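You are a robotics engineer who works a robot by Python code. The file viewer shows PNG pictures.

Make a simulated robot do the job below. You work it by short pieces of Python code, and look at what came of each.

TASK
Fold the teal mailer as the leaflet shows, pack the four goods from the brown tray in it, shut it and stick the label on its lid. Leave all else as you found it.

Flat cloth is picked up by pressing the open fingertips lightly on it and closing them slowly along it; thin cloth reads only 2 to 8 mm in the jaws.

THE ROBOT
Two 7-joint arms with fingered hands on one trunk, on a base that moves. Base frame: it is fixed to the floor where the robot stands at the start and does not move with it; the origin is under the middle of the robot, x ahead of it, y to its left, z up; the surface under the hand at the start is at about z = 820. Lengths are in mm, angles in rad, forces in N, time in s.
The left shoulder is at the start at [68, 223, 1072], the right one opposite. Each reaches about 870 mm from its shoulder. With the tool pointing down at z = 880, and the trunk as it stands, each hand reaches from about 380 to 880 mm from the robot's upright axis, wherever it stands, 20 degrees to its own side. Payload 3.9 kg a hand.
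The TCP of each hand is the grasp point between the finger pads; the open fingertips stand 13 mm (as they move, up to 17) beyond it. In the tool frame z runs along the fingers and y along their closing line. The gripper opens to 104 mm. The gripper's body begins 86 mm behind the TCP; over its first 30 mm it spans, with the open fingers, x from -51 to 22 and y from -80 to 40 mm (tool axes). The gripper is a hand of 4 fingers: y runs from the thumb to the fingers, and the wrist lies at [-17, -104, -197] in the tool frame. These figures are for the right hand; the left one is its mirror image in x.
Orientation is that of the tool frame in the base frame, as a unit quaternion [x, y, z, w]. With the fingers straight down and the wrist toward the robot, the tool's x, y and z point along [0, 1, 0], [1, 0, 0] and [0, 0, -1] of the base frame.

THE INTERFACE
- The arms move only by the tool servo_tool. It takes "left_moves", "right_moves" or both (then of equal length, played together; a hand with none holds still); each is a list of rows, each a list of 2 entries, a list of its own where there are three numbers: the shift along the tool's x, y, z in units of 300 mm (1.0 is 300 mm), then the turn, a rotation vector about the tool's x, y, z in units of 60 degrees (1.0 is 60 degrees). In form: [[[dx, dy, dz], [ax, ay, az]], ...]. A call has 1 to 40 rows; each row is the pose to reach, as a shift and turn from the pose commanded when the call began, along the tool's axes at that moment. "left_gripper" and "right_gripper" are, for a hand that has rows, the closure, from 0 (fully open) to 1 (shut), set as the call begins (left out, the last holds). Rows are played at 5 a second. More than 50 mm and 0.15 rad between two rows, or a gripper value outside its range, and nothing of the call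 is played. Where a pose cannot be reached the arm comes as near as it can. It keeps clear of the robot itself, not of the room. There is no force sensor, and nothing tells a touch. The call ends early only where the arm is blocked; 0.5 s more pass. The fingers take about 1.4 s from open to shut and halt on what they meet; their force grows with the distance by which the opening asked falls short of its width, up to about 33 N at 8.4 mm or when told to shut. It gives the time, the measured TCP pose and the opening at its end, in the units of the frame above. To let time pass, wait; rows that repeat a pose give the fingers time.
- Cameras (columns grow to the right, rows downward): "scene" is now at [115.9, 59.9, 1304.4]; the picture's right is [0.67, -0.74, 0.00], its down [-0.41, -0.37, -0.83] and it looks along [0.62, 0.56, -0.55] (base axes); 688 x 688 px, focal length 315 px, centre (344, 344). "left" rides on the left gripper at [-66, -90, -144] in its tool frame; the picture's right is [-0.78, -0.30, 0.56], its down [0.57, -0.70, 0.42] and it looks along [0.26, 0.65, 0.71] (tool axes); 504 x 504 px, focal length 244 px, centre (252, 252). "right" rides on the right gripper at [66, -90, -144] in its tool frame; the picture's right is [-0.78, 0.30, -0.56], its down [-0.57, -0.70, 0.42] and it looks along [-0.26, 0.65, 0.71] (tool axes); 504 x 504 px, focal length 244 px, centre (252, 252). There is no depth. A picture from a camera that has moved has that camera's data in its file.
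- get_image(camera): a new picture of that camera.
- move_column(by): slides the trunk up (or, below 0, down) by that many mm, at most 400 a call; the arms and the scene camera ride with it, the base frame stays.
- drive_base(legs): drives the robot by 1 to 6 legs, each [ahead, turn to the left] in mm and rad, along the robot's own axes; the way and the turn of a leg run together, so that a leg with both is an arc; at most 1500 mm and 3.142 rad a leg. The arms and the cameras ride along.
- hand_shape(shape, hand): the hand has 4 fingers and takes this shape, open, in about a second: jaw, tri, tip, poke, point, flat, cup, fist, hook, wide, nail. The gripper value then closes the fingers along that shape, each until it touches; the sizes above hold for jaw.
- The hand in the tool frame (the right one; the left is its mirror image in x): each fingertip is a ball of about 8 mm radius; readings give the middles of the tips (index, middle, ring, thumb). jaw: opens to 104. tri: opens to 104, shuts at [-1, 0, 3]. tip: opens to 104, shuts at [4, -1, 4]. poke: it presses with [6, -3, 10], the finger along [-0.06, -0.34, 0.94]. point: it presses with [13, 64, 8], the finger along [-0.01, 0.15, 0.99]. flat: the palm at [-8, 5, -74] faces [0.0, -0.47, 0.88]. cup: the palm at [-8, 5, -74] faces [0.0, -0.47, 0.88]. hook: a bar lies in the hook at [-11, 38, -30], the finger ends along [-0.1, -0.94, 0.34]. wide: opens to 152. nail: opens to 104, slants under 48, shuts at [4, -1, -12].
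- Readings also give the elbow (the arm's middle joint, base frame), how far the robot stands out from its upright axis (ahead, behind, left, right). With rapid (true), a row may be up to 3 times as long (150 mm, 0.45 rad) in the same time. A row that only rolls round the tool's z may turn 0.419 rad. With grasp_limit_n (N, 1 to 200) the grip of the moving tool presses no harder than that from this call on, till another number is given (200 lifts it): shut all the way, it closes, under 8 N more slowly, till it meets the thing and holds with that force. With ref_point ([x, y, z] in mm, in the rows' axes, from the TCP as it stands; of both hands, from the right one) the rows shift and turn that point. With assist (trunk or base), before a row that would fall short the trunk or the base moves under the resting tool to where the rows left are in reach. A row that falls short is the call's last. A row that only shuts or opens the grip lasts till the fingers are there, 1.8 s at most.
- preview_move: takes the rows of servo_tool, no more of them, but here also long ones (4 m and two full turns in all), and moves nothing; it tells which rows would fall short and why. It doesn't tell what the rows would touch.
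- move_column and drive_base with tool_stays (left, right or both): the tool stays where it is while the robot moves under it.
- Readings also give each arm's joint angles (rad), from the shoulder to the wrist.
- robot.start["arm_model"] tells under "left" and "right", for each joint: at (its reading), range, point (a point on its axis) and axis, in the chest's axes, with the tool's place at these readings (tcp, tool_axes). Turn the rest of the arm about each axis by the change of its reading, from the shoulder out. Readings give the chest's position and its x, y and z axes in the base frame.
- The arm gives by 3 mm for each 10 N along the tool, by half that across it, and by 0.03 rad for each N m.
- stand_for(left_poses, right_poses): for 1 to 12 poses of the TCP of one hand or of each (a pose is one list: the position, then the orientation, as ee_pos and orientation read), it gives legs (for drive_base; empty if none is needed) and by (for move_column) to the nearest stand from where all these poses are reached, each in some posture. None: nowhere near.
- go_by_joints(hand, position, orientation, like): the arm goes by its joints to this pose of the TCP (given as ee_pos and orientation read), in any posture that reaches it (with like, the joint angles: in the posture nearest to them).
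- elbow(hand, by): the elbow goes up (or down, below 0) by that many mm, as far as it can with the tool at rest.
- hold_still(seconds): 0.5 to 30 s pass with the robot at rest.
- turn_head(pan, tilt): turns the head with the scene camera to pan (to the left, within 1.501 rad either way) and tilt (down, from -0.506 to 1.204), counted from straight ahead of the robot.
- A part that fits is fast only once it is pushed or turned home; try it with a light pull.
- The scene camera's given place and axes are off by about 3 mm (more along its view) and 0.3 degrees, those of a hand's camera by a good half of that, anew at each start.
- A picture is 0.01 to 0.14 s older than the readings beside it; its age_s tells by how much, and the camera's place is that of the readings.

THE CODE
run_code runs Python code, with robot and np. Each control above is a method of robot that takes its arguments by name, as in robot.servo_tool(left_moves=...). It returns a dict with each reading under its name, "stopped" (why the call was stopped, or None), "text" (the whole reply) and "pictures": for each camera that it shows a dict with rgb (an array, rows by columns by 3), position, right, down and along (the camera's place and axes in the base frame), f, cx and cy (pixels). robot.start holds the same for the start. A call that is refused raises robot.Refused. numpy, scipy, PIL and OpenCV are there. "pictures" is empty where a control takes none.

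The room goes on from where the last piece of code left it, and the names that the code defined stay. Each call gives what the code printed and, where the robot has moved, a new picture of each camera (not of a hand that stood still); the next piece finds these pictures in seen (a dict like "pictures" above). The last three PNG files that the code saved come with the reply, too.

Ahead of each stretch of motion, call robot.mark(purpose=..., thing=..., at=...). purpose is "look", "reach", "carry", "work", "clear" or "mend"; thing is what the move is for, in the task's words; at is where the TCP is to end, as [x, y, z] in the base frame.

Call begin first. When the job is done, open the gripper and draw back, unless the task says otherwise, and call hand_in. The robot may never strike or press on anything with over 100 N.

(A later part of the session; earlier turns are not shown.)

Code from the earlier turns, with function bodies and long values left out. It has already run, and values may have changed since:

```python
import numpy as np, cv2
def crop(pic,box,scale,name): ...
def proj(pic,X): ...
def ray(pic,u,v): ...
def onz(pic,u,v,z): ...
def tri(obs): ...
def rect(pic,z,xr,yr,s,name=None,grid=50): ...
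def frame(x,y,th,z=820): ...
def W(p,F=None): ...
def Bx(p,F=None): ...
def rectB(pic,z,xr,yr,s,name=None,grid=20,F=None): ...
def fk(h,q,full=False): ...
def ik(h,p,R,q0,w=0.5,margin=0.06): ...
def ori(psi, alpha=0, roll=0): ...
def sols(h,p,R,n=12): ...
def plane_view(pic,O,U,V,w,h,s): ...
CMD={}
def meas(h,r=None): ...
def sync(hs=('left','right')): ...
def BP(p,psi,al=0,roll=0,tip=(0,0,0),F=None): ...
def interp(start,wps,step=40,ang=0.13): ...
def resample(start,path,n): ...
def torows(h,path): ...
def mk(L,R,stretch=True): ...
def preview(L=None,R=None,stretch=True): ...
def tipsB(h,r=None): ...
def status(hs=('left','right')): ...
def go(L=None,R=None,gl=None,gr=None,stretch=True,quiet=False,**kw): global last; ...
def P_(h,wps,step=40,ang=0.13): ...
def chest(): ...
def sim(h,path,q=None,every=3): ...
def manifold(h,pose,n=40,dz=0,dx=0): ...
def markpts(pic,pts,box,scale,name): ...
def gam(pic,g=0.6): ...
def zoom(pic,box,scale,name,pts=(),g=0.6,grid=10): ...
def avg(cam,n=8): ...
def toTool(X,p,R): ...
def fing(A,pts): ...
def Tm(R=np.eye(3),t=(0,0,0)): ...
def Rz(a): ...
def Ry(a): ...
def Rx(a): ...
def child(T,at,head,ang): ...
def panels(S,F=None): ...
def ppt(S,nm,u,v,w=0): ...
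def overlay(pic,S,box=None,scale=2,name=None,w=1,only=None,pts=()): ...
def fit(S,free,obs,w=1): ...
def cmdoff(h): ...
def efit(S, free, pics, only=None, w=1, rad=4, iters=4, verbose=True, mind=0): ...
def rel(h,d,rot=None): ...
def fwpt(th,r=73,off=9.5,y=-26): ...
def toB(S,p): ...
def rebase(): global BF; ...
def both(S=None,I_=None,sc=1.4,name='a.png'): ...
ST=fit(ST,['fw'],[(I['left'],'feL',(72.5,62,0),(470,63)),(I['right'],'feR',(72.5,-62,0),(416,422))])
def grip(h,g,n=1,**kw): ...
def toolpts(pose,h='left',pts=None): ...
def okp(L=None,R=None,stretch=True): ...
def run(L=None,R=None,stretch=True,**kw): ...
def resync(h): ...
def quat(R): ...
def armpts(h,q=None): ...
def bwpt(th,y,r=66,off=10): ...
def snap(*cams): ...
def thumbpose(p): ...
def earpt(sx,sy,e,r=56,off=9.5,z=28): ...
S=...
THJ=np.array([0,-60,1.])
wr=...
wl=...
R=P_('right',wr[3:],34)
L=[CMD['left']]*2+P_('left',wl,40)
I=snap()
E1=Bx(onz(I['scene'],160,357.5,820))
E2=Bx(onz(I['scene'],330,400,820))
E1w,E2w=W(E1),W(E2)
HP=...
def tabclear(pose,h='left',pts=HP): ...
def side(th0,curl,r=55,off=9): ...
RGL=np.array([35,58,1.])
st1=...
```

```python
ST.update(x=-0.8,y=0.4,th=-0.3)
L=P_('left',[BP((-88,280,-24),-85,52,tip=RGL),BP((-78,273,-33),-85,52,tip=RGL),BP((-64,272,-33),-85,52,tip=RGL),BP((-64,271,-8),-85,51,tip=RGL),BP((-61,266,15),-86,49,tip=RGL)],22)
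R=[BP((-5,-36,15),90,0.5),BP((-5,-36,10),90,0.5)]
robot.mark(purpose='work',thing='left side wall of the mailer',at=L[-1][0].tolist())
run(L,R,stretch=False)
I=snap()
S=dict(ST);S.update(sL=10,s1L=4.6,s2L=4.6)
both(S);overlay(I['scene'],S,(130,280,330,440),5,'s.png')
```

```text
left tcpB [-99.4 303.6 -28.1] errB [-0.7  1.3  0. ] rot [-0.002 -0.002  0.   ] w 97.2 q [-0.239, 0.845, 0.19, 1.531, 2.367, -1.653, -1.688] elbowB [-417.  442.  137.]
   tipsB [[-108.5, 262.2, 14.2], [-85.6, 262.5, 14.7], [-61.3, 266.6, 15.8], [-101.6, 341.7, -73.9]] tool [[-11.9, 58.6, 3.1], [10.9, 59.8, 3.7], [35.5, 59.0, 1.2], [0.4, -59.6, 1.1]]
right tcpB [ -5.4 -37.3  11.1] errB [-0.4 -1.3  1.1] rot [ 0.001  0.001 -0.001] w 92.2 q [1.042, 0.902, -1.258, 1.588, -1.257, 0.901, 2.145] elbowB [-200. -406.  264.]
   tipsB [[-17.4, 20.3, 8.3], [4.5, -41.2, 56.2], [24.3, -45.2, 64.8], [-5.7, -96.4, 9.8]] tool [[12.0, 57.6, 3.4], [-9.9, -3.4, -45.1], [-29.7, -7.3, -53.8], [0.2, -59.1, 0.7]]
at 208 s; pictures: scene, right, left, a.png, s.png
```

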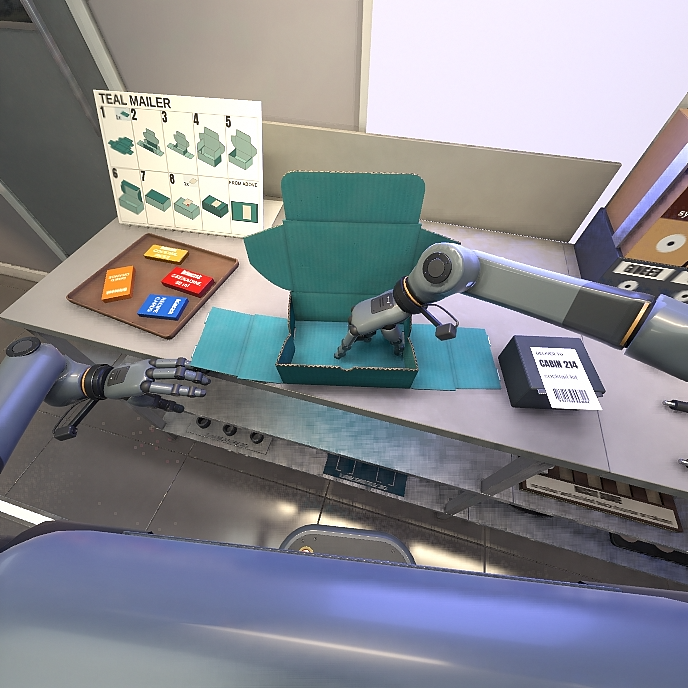

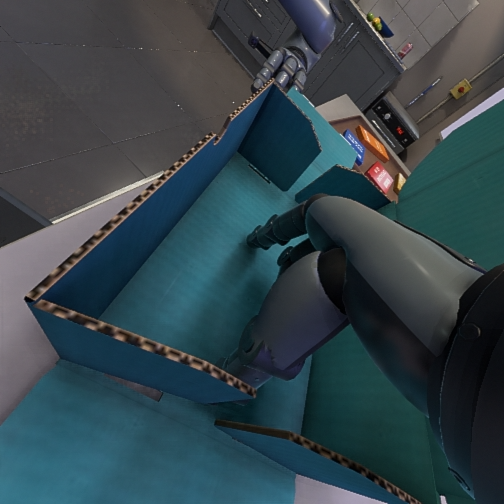

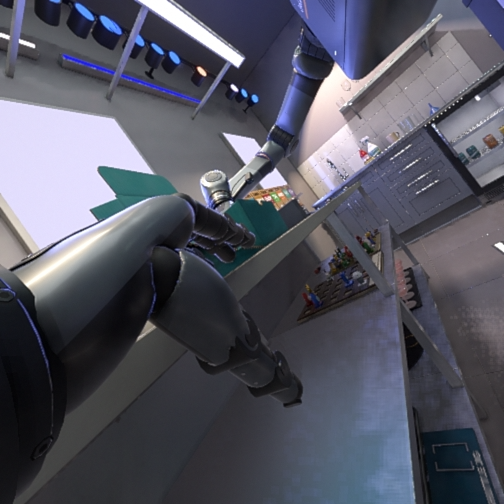

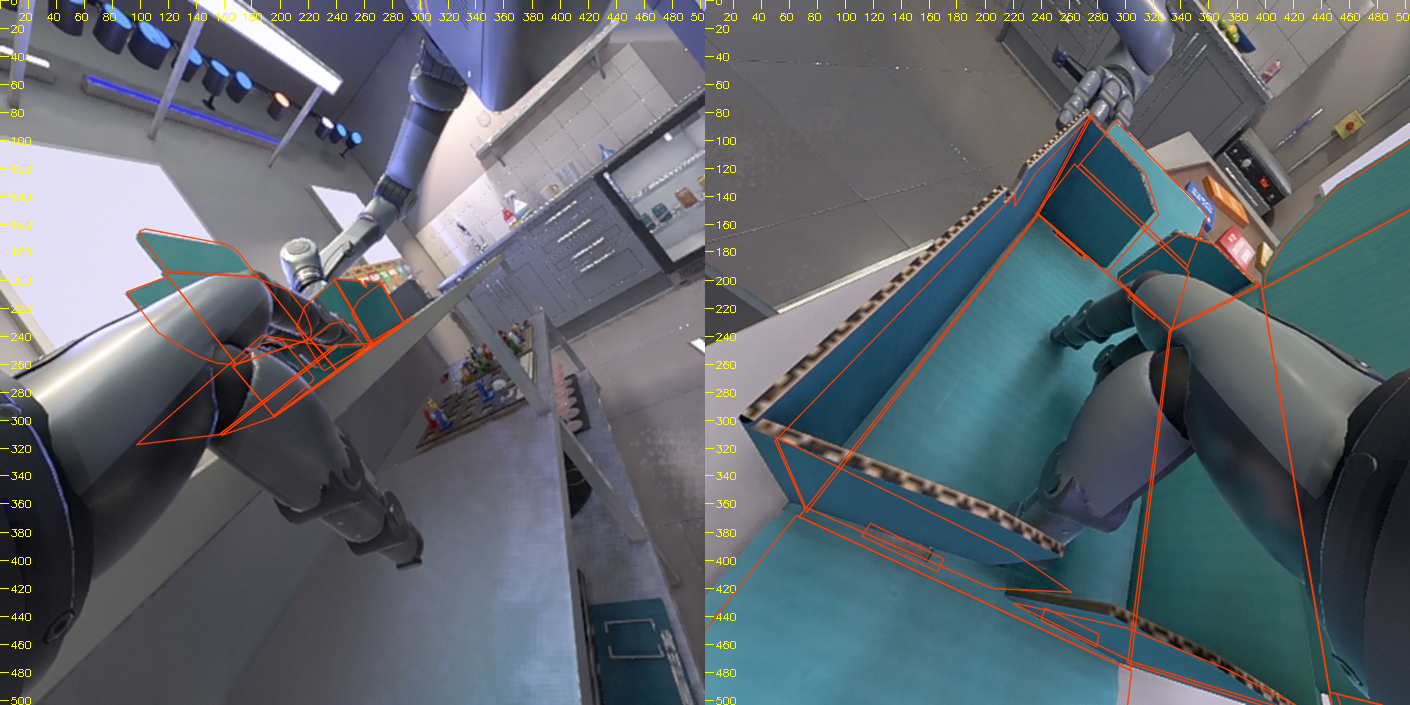

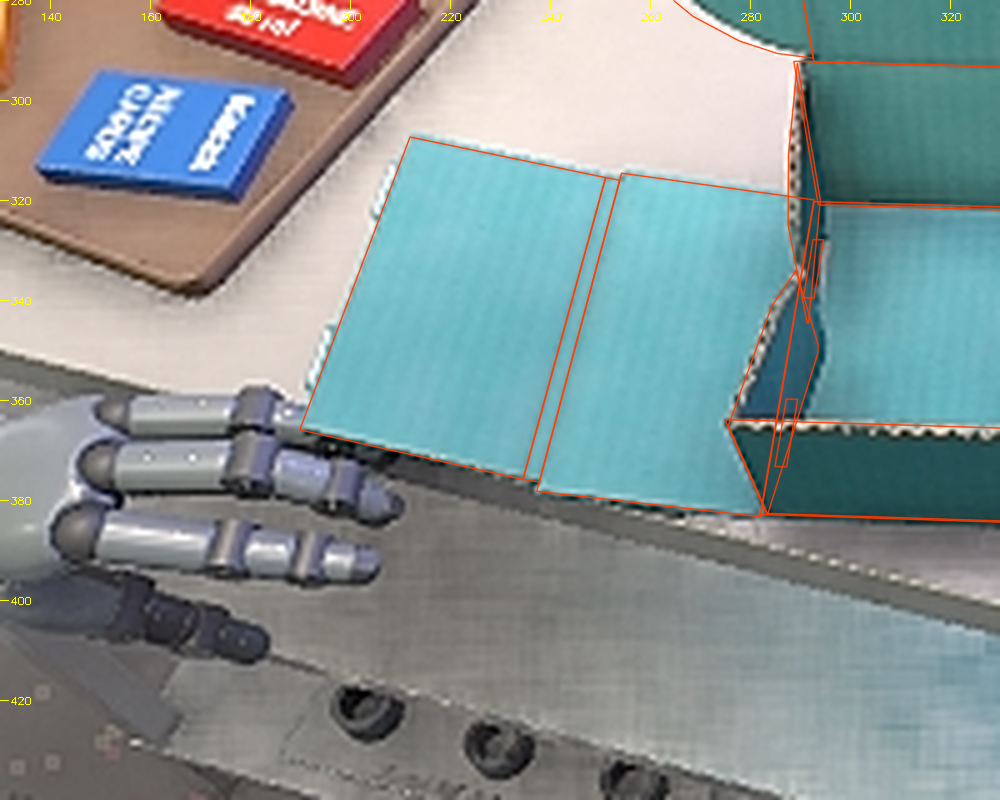

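```python
st1=[((-56,258,35),-88,46,3),((-48,247,56),-90,43,6),((-38,235,80),-92,41,6),((-16,220,100),-94,40,5),((2,205,112),-93,41,3),((16,189,120),-91,42,1)]
wl=[BP(p,ps,al,ro,tip=RGL) for p,ps,al,ro in st1]
print([tabclear(w) for w in wl])
L=P_('left',wl,20)
sim('left',L)
robot.mark(purpose='work',thing='left side wall of the mailer',at=L[-1][0].tolist())
run(L,None)
I=snap()
S=dict(ST);S.update(sL=45,s1L=21.5,s2L=21.5)
both(S);overlay(I['scene'],S,(130,240,380,420),4,'s.png')
```

```text
[('rtip', np.float64(26.5)), ('ttip', np.float64(28.1)), ('ttip', np.float64(13.7)), ('ttip', np.float64(12.4)), ('ttip', np.float64(23.9)), ('ttip', np.float64(31.4))]
0 e 0.0 [-0.24  0.86  0.2   1.58  2.36 -1.64 -1.68] elb [-418.  445.  143.] wr [-90. 516.  38.]
3 e 0.0 [-0.23  0.91  0.22  1.69  2.33 -1.59 -1.65] elb [-412.  454.  154.] wr [-70. 500.  88.]
6 e 0.0 [-0.13  0.96  0.2   1.74  2.34 -1.58 -1.54] elb [-386.  461.  164.] wr [-36. 480. 133.]
9 e 0.0 [-0.01  0.97  0.14  1.72  2.34 -1.54 -1.43] elb [-356.  458.  165.] wr [ -5. 458. 154.]
11 e 0.0 [ 0.01  0.96  0.12  1.74  2.33 -1.48 -1.36] elb [-350.  456.  163.] wr [  2. 442. 158.]
left tcpB [-18.3 236.3  82.4] errB [-0.7  3.   1.1] rot [-0.002  0.003 -0.006] w 97.1 q [0.017, 0.972, 0.112, 1.733, 2.347, -1.487, -1.365] elbowB [-352.  456.  164.]
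   tipsB [[-31.8, 191.1, 119.2], [-9.0, 189.3, 119.9], [15.6, 191.0, 121.6], [-16.3, 279.8, 41.6]] tool [[-11.9, 58.6, 3.1], [10.9, 59.8, 3.7], [35.5, 59.0, 1.2], [0.4, -59.6, 1.1]]
at 212 s; pictures: scene, left, a.png, s.png
```

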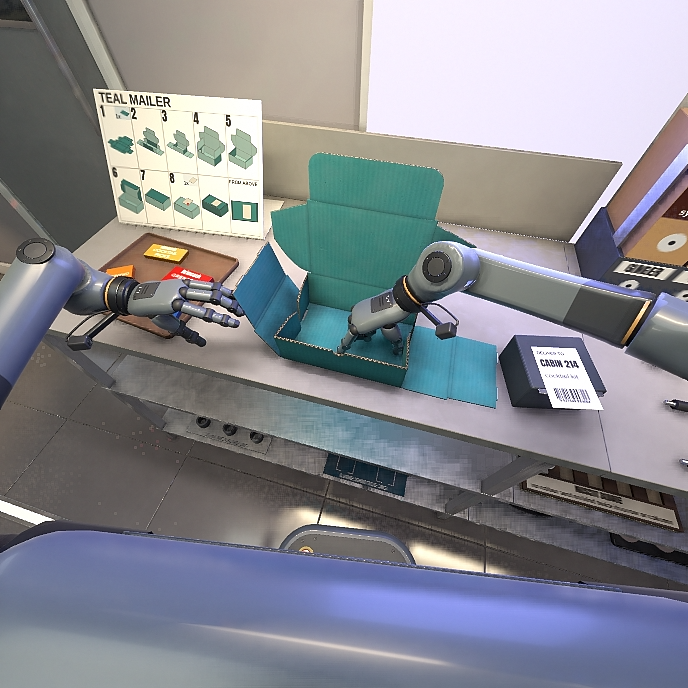

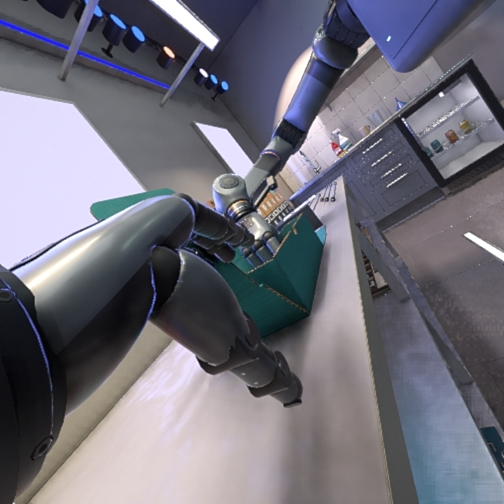

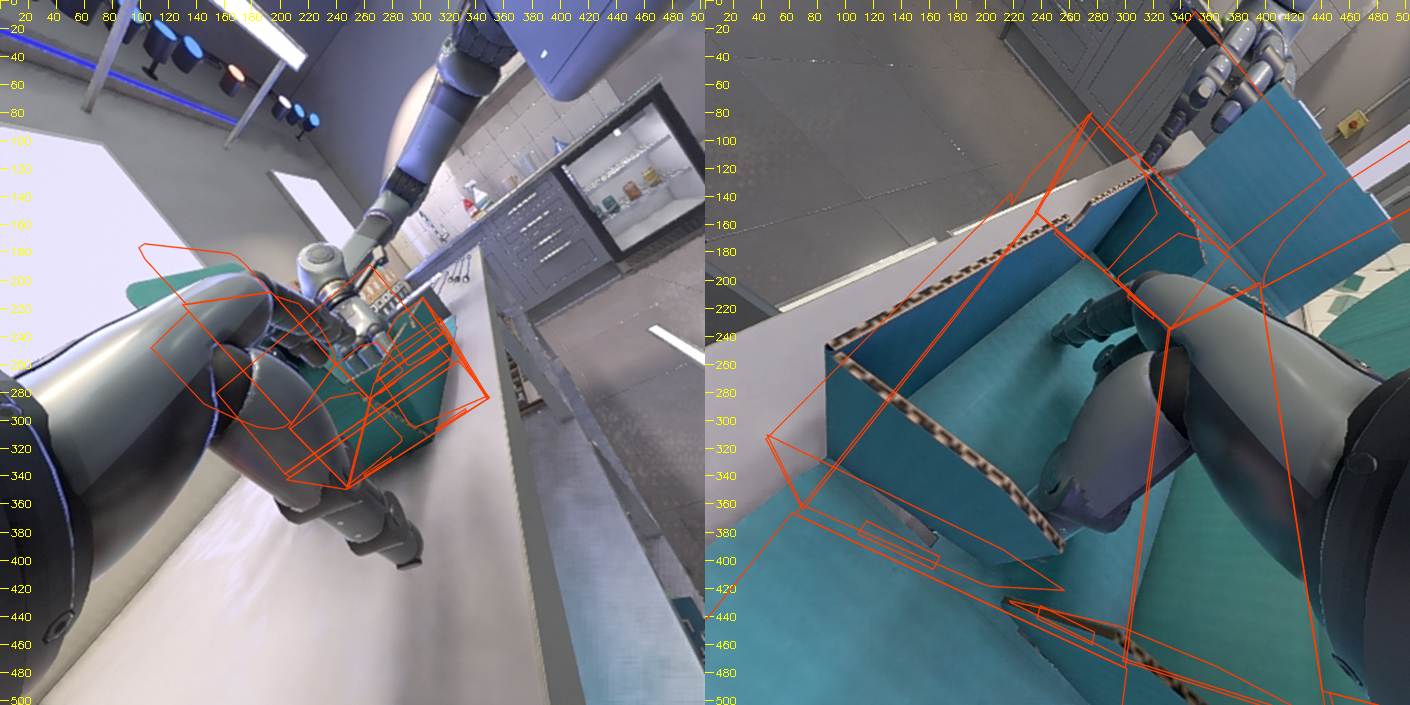

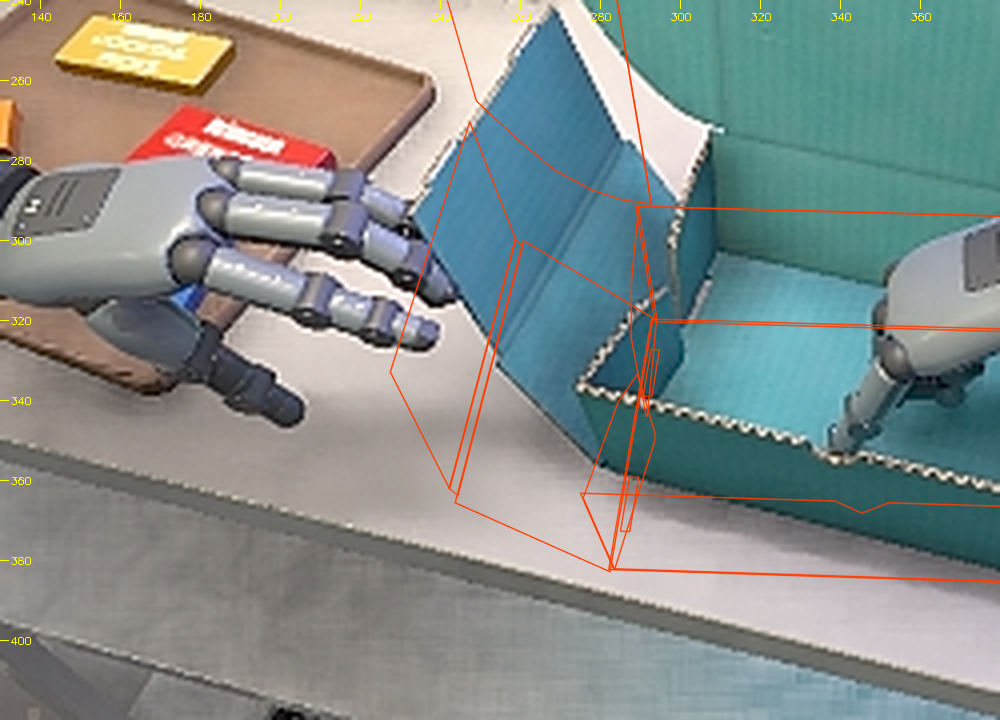

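```python
zoom(I['scene'],(220,230,380,390),6,'z.png')
zoom(I['scene'],(380,290,540,420),6,'z2.png')
S=dict(ST);S.update(sL=42,s1L=20,s2L=20,th=-11,x=20,y=5)
S=fit(S,['x','y','th'],[(I['scene'],'base',(-77,119.5),(280,357)),(I['scene'],'base',(77,119.5),(309,303)),(I['scene'],'s2R',(79,-71),(495.5,407.5)),(I['scene'],'s2R',(79,71),(495.5,346))])
overlay(I['scene'],S,(200,140,540,420),3.2,'s.png')
```

```text
{'x': np.float64(23.0), 'y': np.float64(-6.8), 'th': np.float64(-14.4)} res [2.2, 0.6, -0.4, -0.1, -1.3, 0.5, -0.5, -0.2]
at 212 s; pictures: z.png, z2.png, s.png
```

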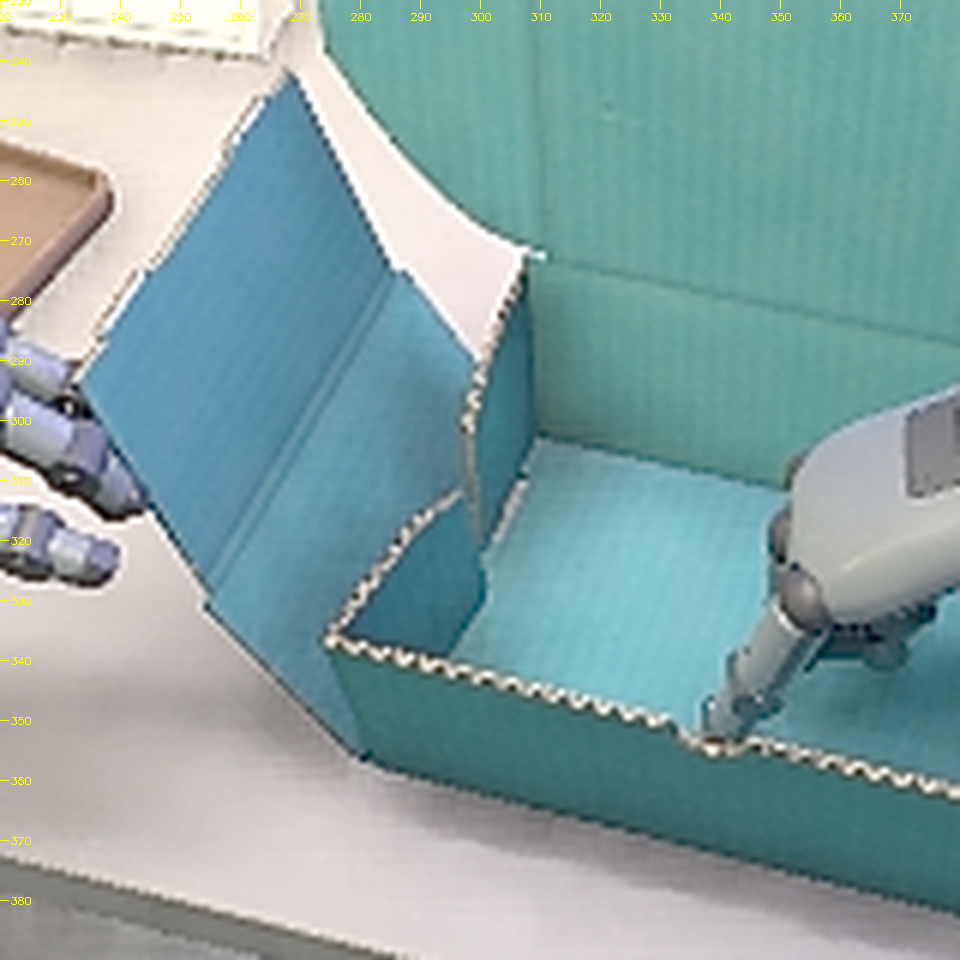

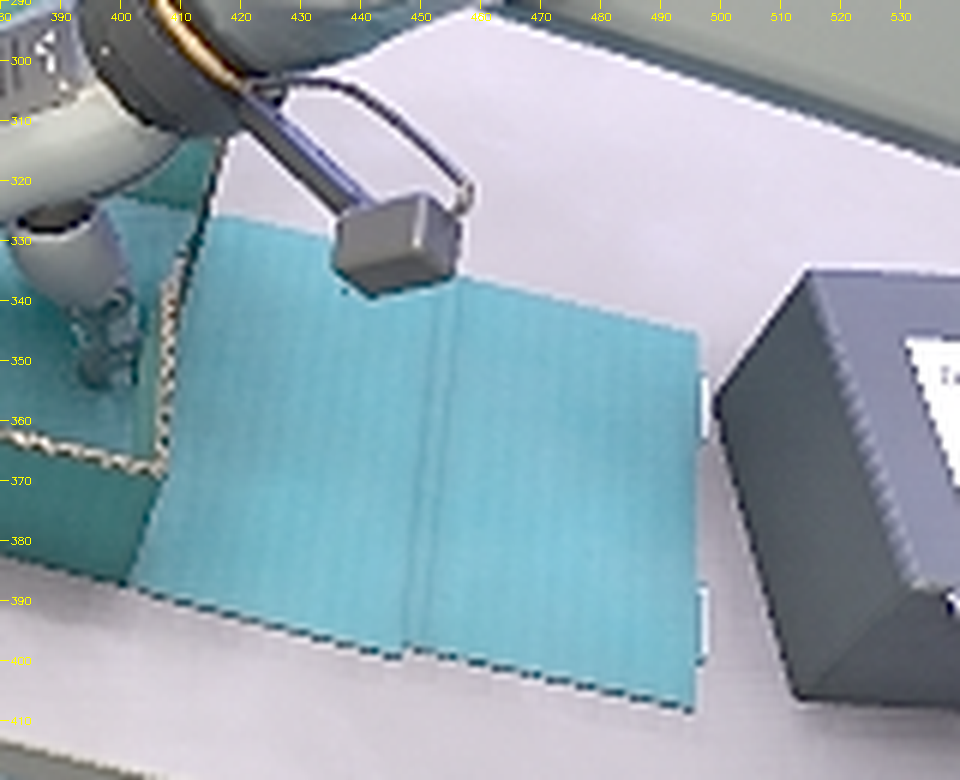

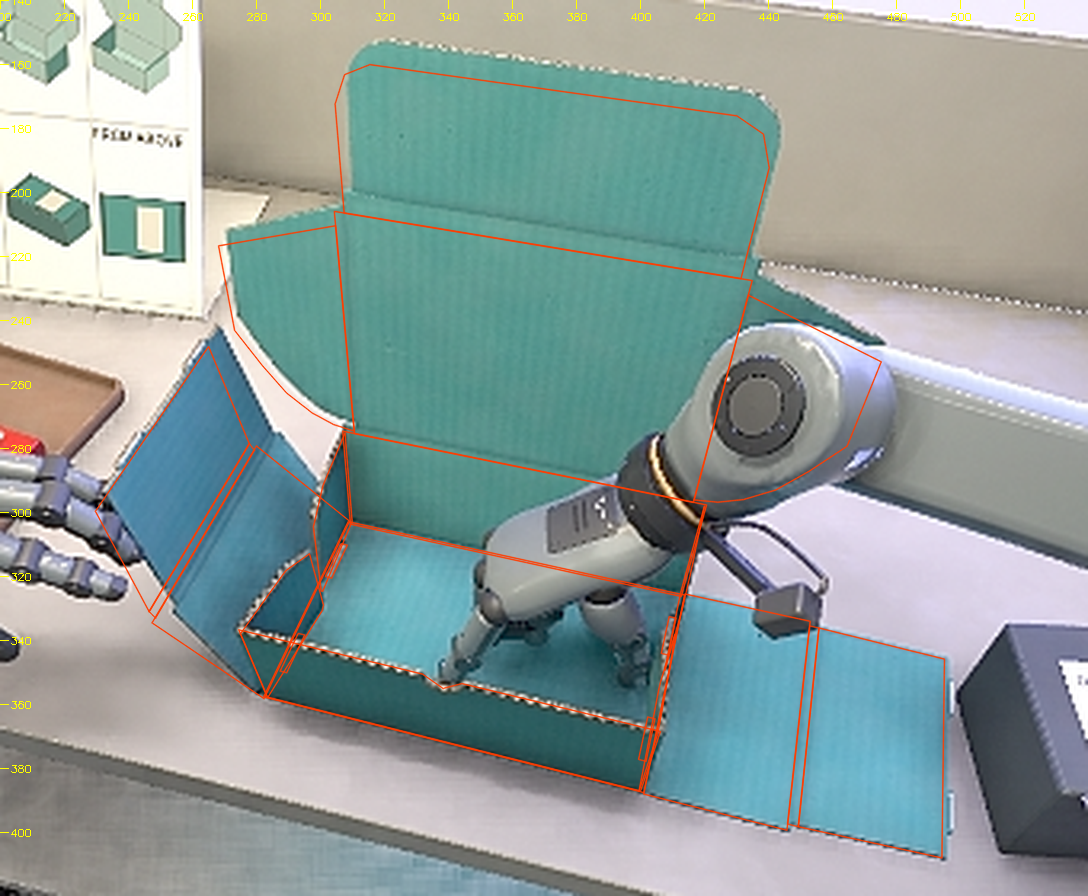

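```python
obs=[(I['scene'],'base',(-77,119.5,-1),(281,357.5)),(I['scene'],'base',(77,117),(309,303)),(I['scene'],'s2R',(79,-71),(495.5,407.5)),(I['scene'],'s2R',(79,71),(495.5,346)),(I['scene'],'base',(-77,-119.5,0),(402,387.5)),
(I['scene'],'sL',(82.5,78,0),(254.5,331)),(I['scene'],'sL',(82.5,-78,0),(287,275)),(I['scene'],'s2L',(79,71,0),(233,294)),(I['scene'],'s2L',(79,-71,0),(268,242)),(I['scene'],'fw',(81,-117.5,0),(274.5,336)),(I['scene'],'fw',(81,117.5,0),(407.5,368.5)),(I['scene'],'bw',(81,117.5,0),(307.5,272.5)),
(I['right'],'s2L',(79,71,0),(412,60)),(I['right'],'s2L',(79,-71,0),(496,174)),(I['right'],'fw',(81,-117.5,0),(319,122)),(I['right'],'fw',(81,117.5,0),(86,248))]
S['s1L']=15
S2=fit(S,['x','y','th','rx','z','ry','sL','s2L','fw','bw','sR'],obs)
overlay(I['scene'],S2,(200,140,540,420),3.2,'s.png');both(S2)
status()
```

```text
{'x': np.float64(23.1), 'y': np.float64(-7.1), 'th': np.float64(-14.4), 'rx': np.float64(-0.6), 'z': np.float64(0.8), 'ry': np.float64(0.3), 'sL': np.float64(60.3), 's2L': np.float64(-1.6), 'fw': np.float64(83.2), 'bw': np.float64(81.4), 'sR': np.float64(-0.7)} res [1.5, 0.6, 0.9, 0.3, -0.7, -0.1, -0.1, -0.5, -0.6, -0.4, 0.6, 0.5, 0.5, 0.6, -0.9, 0.3, -0.0, 0.9, -0.6, 1.3, -1.5, -0.1, 0.5, 0.3, -1.5, 0.0, 1.3, 1.2, 2.0, -1.8, 0.0, 0.2]
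left tcpB [-18.3 236.3  82.4] errB [-0.7  3.   1.1] rot [-0.002  0.003 -0.006] w 97.1 q [0.017, 0.972, 0.112, 1.733, 2.347, -1.487, -1.365] elbowB [-352.  456.  164.]
   tipsB [[-31.8, 191.1, 119.2], [-9.0, 189.3, 119.9], [15.6, 191.0, 121.6], [-16.3, 279.8, 41.6]] tool [[-11.9, 58.6, 3.1], [10.9, 59.8, 3.7], [35.5, 59.0, 1.2], [0.4, -59.6, 1.1]]
right tcpB [ -5.4 -37.2  11.6] errB [-0.4 -1.2  1.6] rot [-0.005 -0.002 -0.001] w 93.3 q [1.049, 0.904, -1.26, 1.592, -1.26, 0.904, 2.152] elbowB [-197. -409.  263.]
   tipsB [[-17.4, 23.0, 9.7], [4.4, -40.8, 56.7], [24.2, -44.8, 65.4], [-6.0, -94.0, 11.0]] tool [[12.1, 60.2, 2.1], [-9.9, -3.4, -45.1], [-29.7, -7.3, -53.8], [0.5, -56.8, 0.4]]
at 212 s; pictures: s.png, a.png
```

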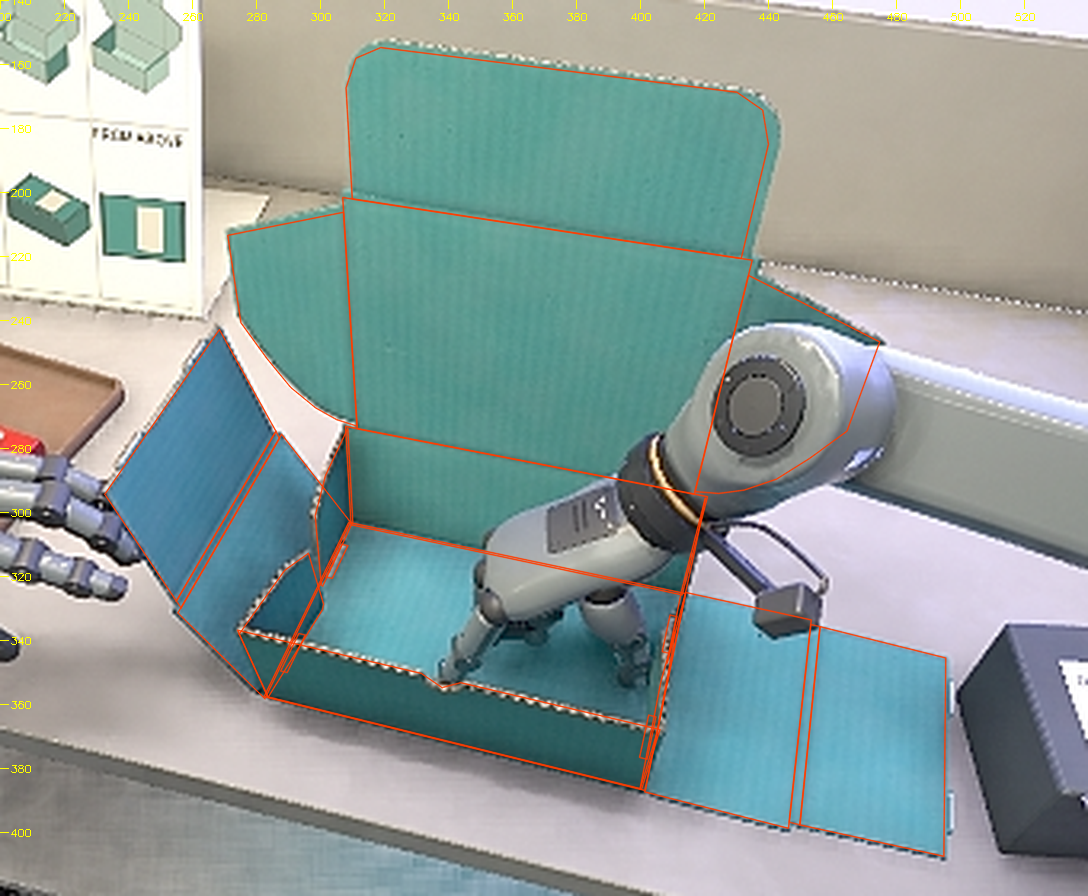

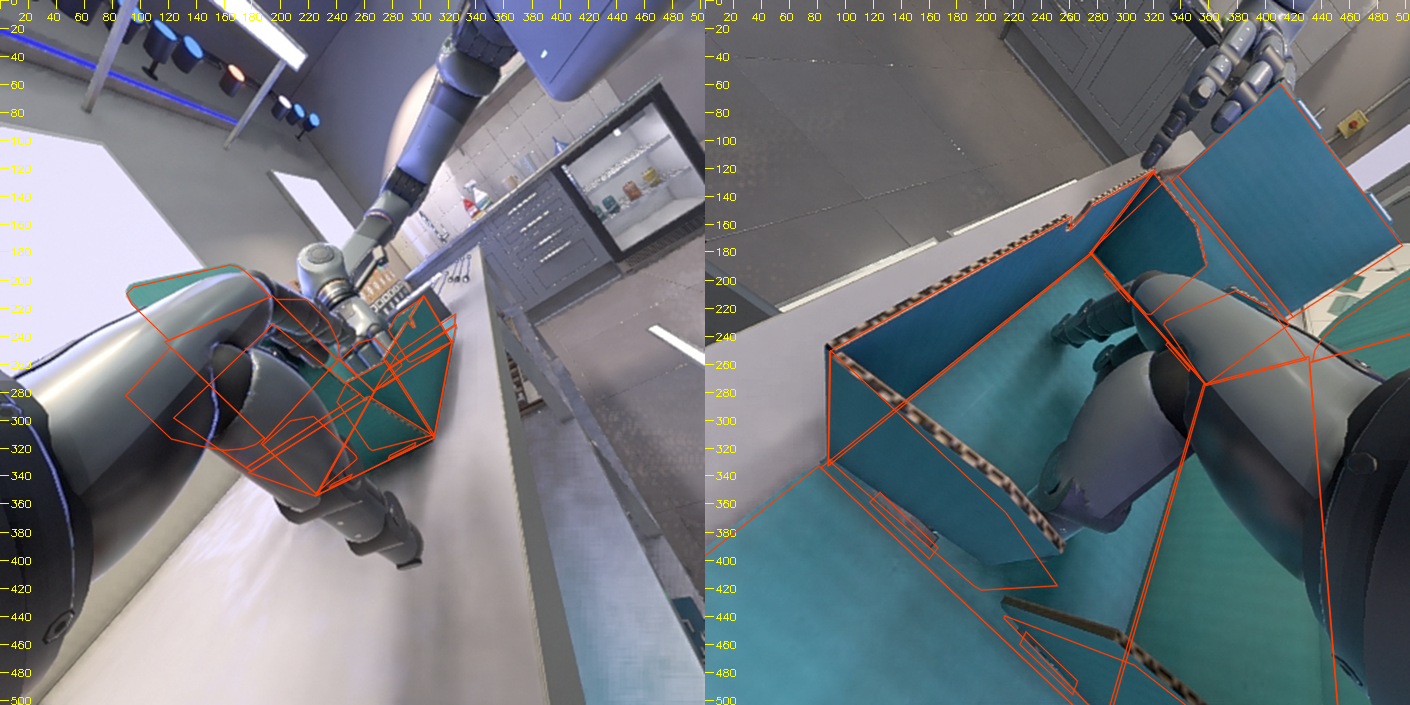

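```python
ST.update(x=23.1,y=-7.1,th=-14.4,sL=60,s1L=7,s2L=7,fw=83,bw=81.5,feR=97);rebase()
print(tipsB('left').round(1),tipsB('right').round(1))
RGL=np.array([35.5,59,1.2])
st=[((-57,190,121.6),-86,42,2),((-56,189,122.5),-97,42,4),((-42,186,125),-98,42,4),((-20,180,129),-97,43,4),((2,173,133),-95,44,2),((22,166,137),-92,45,0)]
wl=[BP(p,ps,al,ro,tip=RGL) for p,ps,al,ro in st]
print([tabclear(w) for w in wl],side(60,14,52,13),side(70,14,54,12))
L=P_('left',wl,24)
R=[rel('right',(0,0,-4))]
q=sim('left',L);print(okp(L,R,False))
```

```text
[[-102.4  178.3  119.2]
 [ -79.9  182.2  119.9]
 [ -56.5  190.   121.6]
 [-109.5  268.1   41.6]] [[-46.7  19.    9.7]
 [ -9.7 -37.3  56.7]
 [ 10.4 -36.2  65.4]
 [ -6.5 -91.4  11. ]]
[('ttip', np.float64(31.9)), ('ttip', np.float64(31.7)), ('ttip', np.float64(34.2)), ('ttip', np.float64(36.7)), ('ttip', np.float64(40.3)), ('ttip', np.float64(44.0))] [189.92393132 124.3724475 ] [166.64516791 136.82070239]
0 e 0.0 [ 0.1   0.96  0.07  1.65  2.35 -1.58 -1.39] elb [-456.  357.  165.] wr [-114.  436.  158.]
3 e 0.0 [ 0.38  0.9  -0.06  1.38  2.32 -1.89 -1.5 ] elb [-385.  349.  170.] wr [-46. 443. 159.]
6 e 0.0 [ 0.56  0.8  -0.13  1.2   2.27 -1.88 -1.45] elb [-333.  331.  177.] wr [  5. 429. 161.]
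7 e 0.0 [ 0.58  0.79 -0.13  1.19  2.27 -1.82 -1.41] elb [-326.  327.  177.] wr [ 12. 422. 161.]
True
at 214 s; pictures: scene
```

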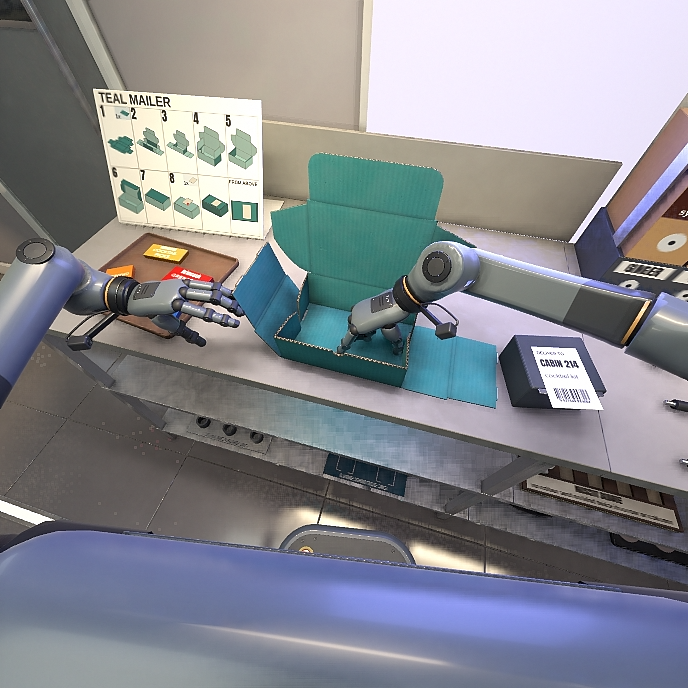

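```python
robot.mark(purpose='work',thing='left side wall of the mailer',at=L[-1][0].tolist())
L1=P_('left',wl[:3]+[BP((-30,183,127),-98,42.5,4,tip=RGL)],24)
go(L1,R,stretch=False)
I=snap()
S=dict(ST);S.update(sL=63)
both(S);overlay(I['scene'],S,(200,200,540,420),3.2,'s.png')
```

```text
left tcpB [-58.7 233.6  85.5] errB [-2.5  2.2 -0.1] rot [ 0.001  0.001 -0.   ] w 97.6 q [0.482, 0.846, -0.096, 1.279, 2.286, -1.92, -1.496] elbowB [-354.  340.  177.]
   tipsB [[-79.3, 190.7, 121.8], [-57.0, 186.3, 123.8], [-33.1, 184.2, 127.3], [-49.5, 276.0, 44.6]] tool [[-11.9, 58.6, 3.1], [10.9, 59.8, 3.7], [35.1, 60.1, 1.5], [0.4, -59.6, 1.1]]
right tcpB [-20.6 -37.   11.4] errB [-0.6 -2.1  5.4] rot [-0.011 -0.001  0.003] w 93.7 q [1.054, 0.899, -1.264, 1.587, -1.264, 0.908, 2.155] elbowB [-114. -441.  262.]
   tipsB [[-47.5, 18.2, 9.2], [-10.1, -37.7, 56.5], [10.0, -36.5, 65.1], [-6.8, -92.1, 11.1]] tool [[12.1, 60.2, 2.1], [-9.9, -3.4, -45.1], [-29.7, -7.3, -53.8], [0.5, -56.8, 0.4]]
at 216 s; pictures: scene, left, a.png, s.png
```

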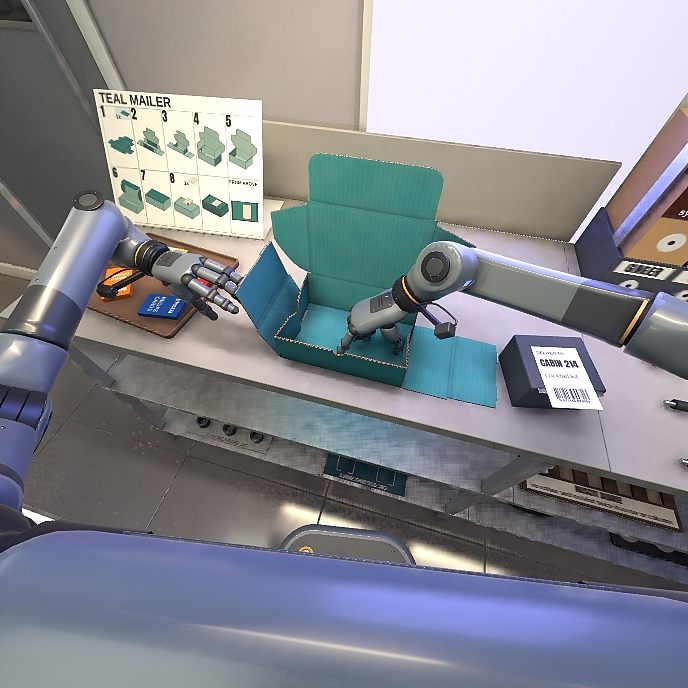

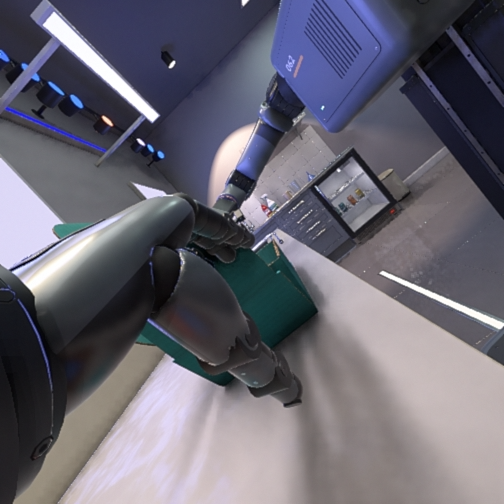

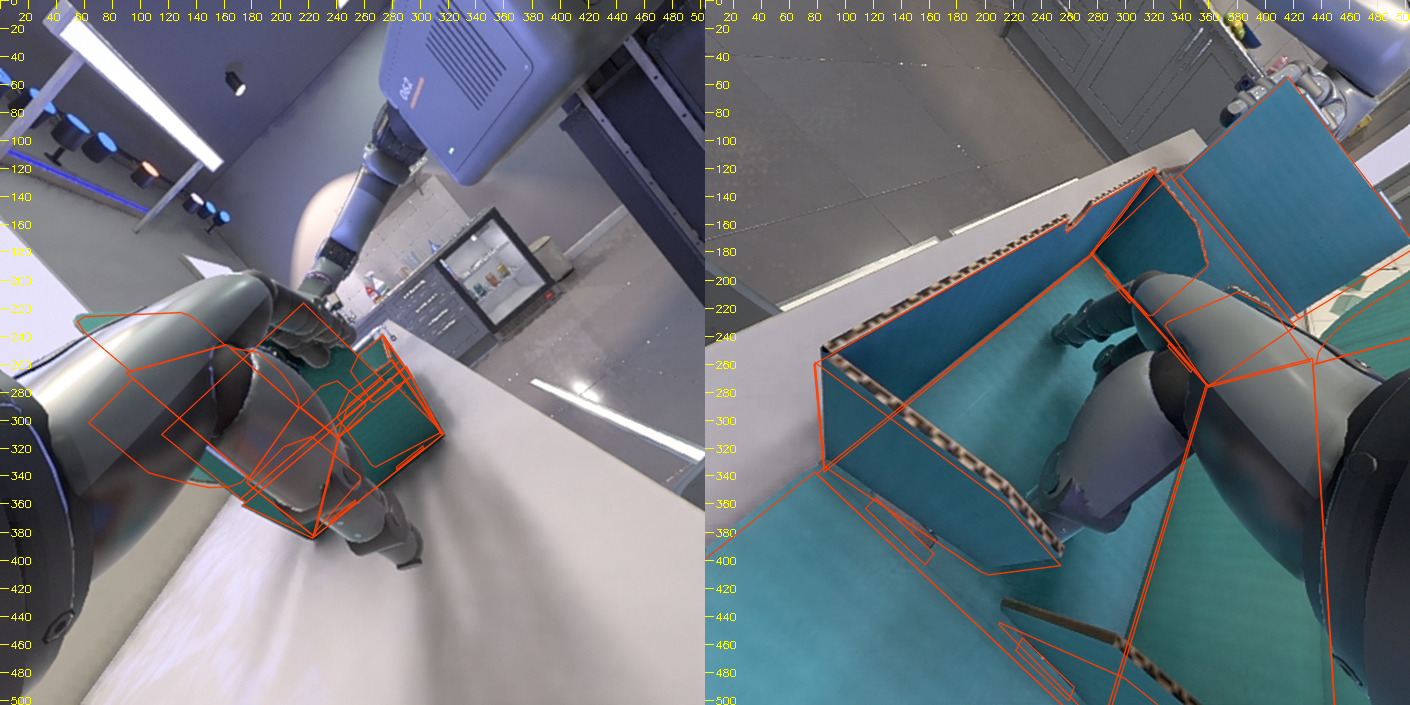

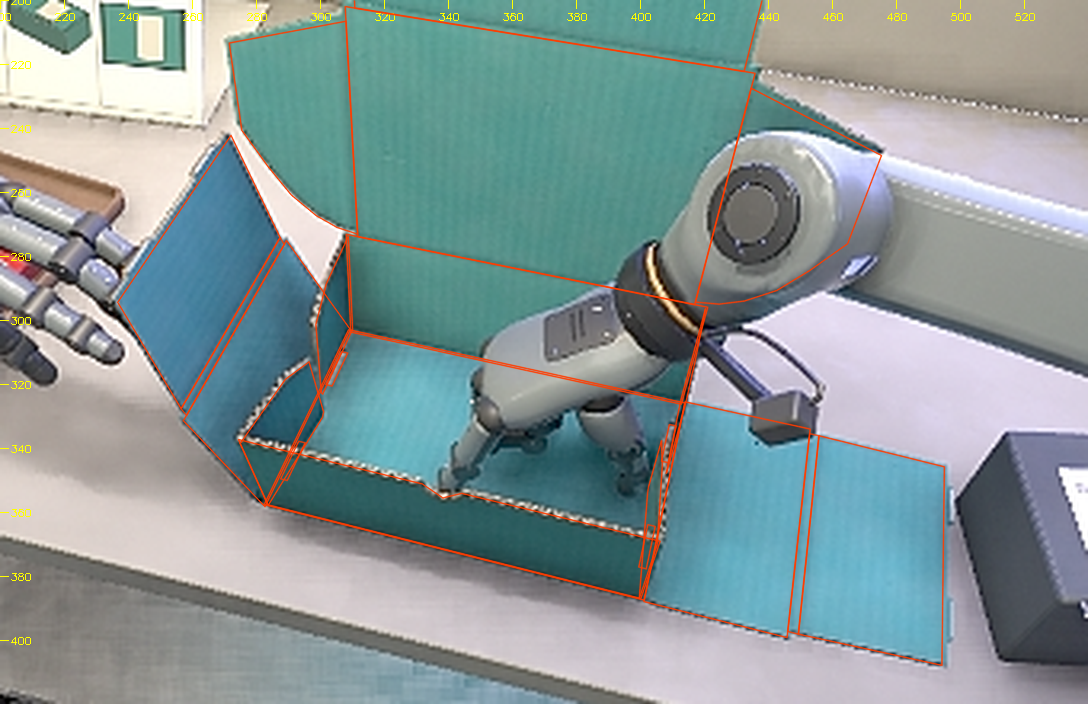

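```python
st=[((-10,177,131),-97,43,3),((10,166,137),-95,44,2),((22,150,142),-92,45,0),((24,130,146),-90,46,0)]
L1=P_('left',[BP(p,ps,al,ro,tip=RGL) for p,ps,al,ro in st],24)
def mtip(g): return np.array([11,8+52*(1-g),4+1.5*np.sin(np.pi*g)])
def sidepose(gam,al,g,r=56,off=11,x=0,sy=1):
    c=side(90,gam-90,r,off);return BP((x,sy*c[0],c[1]),-90*sy,al,tip=mtip(g)*[sy,1,1])
robot.mark(purpose='work',thing='left side wall of the mailer',at=sidepose(150,48,0.33)[0].tolist())
assert go(L1,None,quiet=True)
L2=P_('left',[sidepose(104,47,0.2),sidepose(115,48,0.33),sidepose(130,48,0.33),sidepose(145,47,0.33)],18)
run(L2,None,gl=0.33)
I=snap()
S=dict(ST);S.update(sL=90,s1L=27,s2L=28)
both(S);overlay(I['scene'],S,(200,200,540,420),3.2,'s.png')
```

```text
left tcpB [-13.7 112.4 101.2] errB [-2.7  2.2 -1. ] rot [-0.001 -0.002  0.003] w 69.6 q [0.463, 0.726, -0.178, 1.504, 2.253, -1.552, -1.3] elbowB [-346.  315.  149.]
   tipsB [[-25.1, 80.4, 130.9], [-2.4, 80.4, 129.2], [18.5, 82.8, 133.0], [-13.7, 139.2, 67.2]] tool [[-11.4, 43.6, 3.2], [11.3, 42.3, 4.4], [32.2, 43.5, 0.2], [0.0, -43.1, 3.6]]
at 220 s; pictures: scene, left, a.png, s.png
```

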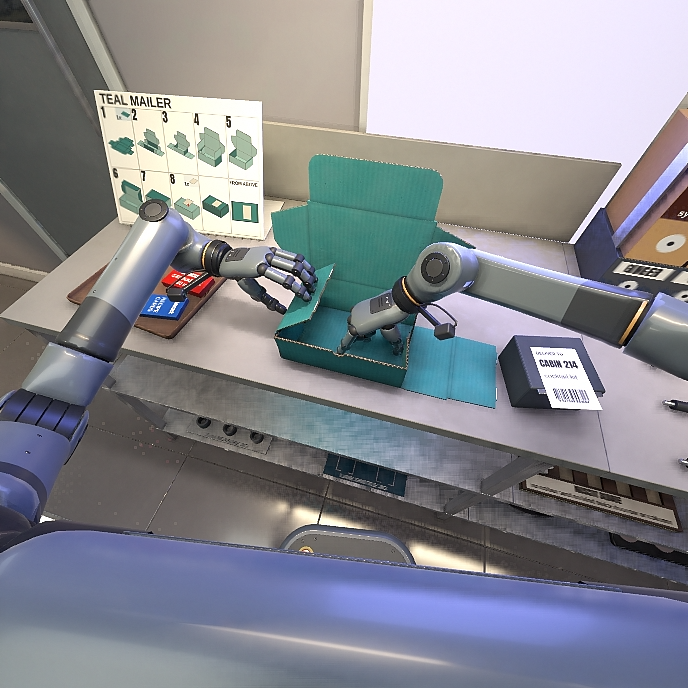

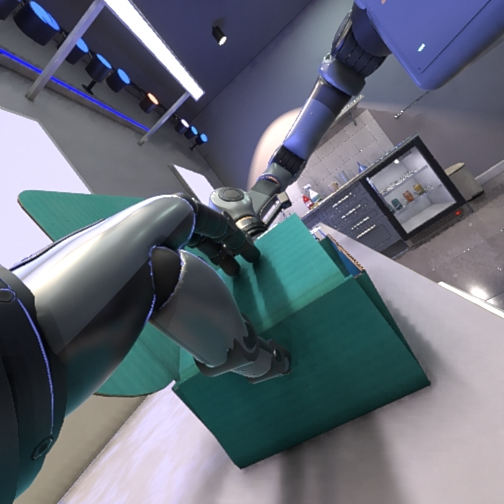

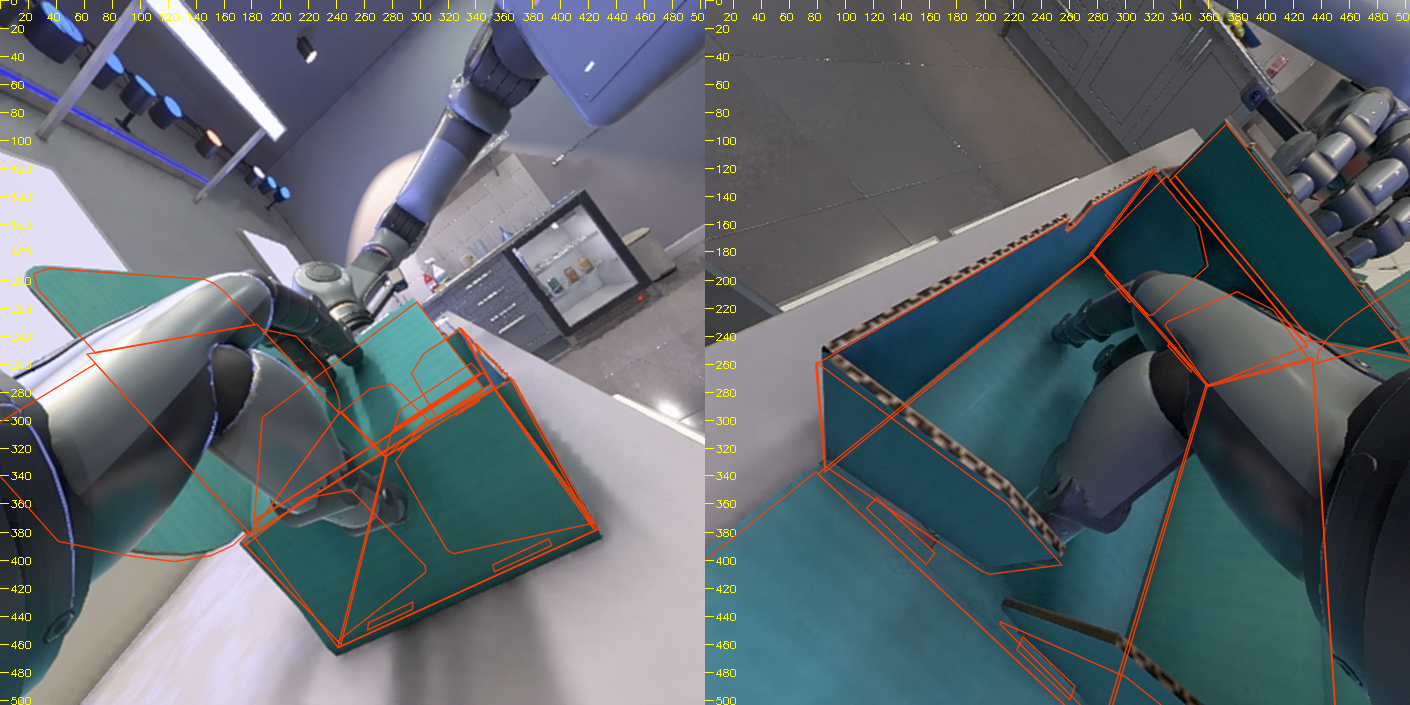

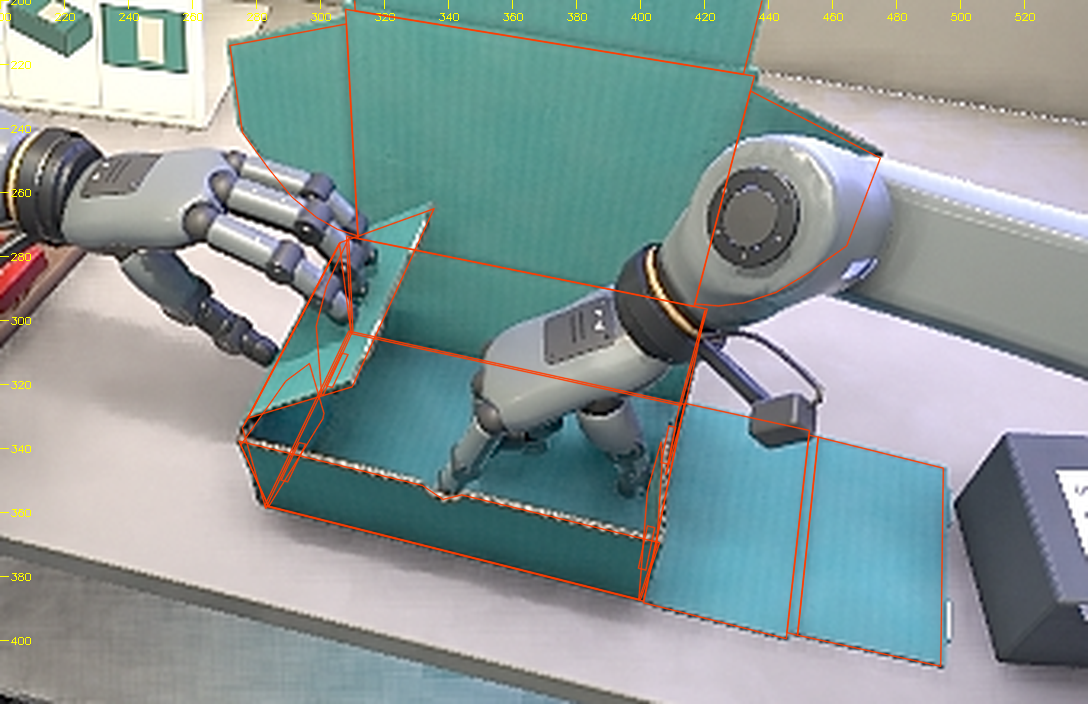

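```python
def thpose(yt,zt,al,g,x=-11,sy=1): return BP((x,sy*yt,zt),-90*sy,al,tip=(0,-(8+52*(1-g)),3.5))
robot.mark(purpose='work',thing='left inner side panel of the mailer',at=BP((-11,116.5,33),-90)[0].tolist())
run(P_('left',[thpose(132,58,40,.33),thpose(130,51,34,.33),thpose(132,42,26,.33)],16),None,quiet=True)
run(P_('left',[thpose(138,42,23,.45),thpose(133,40,17,.45)],16),None,gl=0.45)
I=snap()
S=dict(ST);S.update(sL=89,s1L=62,s2L=64)
both(S);overlay(I['scene'],S,(200,200,540,420),3.2,'s.png')
```

```text
left tcpB [-12.8 100.   54.8] errB [-1.8  1.   0.8] rot [-0.001 -0.001 -0.001] w 56.4 q [0.553, 0.85, -0.422, 1.747, 1.874, -1.419, -1.103] elbowB [-336.  334.  181.]
   tipsB [[-22.8, 64.8, 61.5], [-0.8, 63.7, 62.3], [20.3, 65.0, 65.0], [-13.1, 133.9, 42.6]] tool [[-9.9, 35.6, 3.9], [12.1, 36.9, 3.5], [33.2, 36.4, 0.5], [-0.3, -36.0, 1.7]]
at 223 s; pictures: scene, left, a.png, s.png
```

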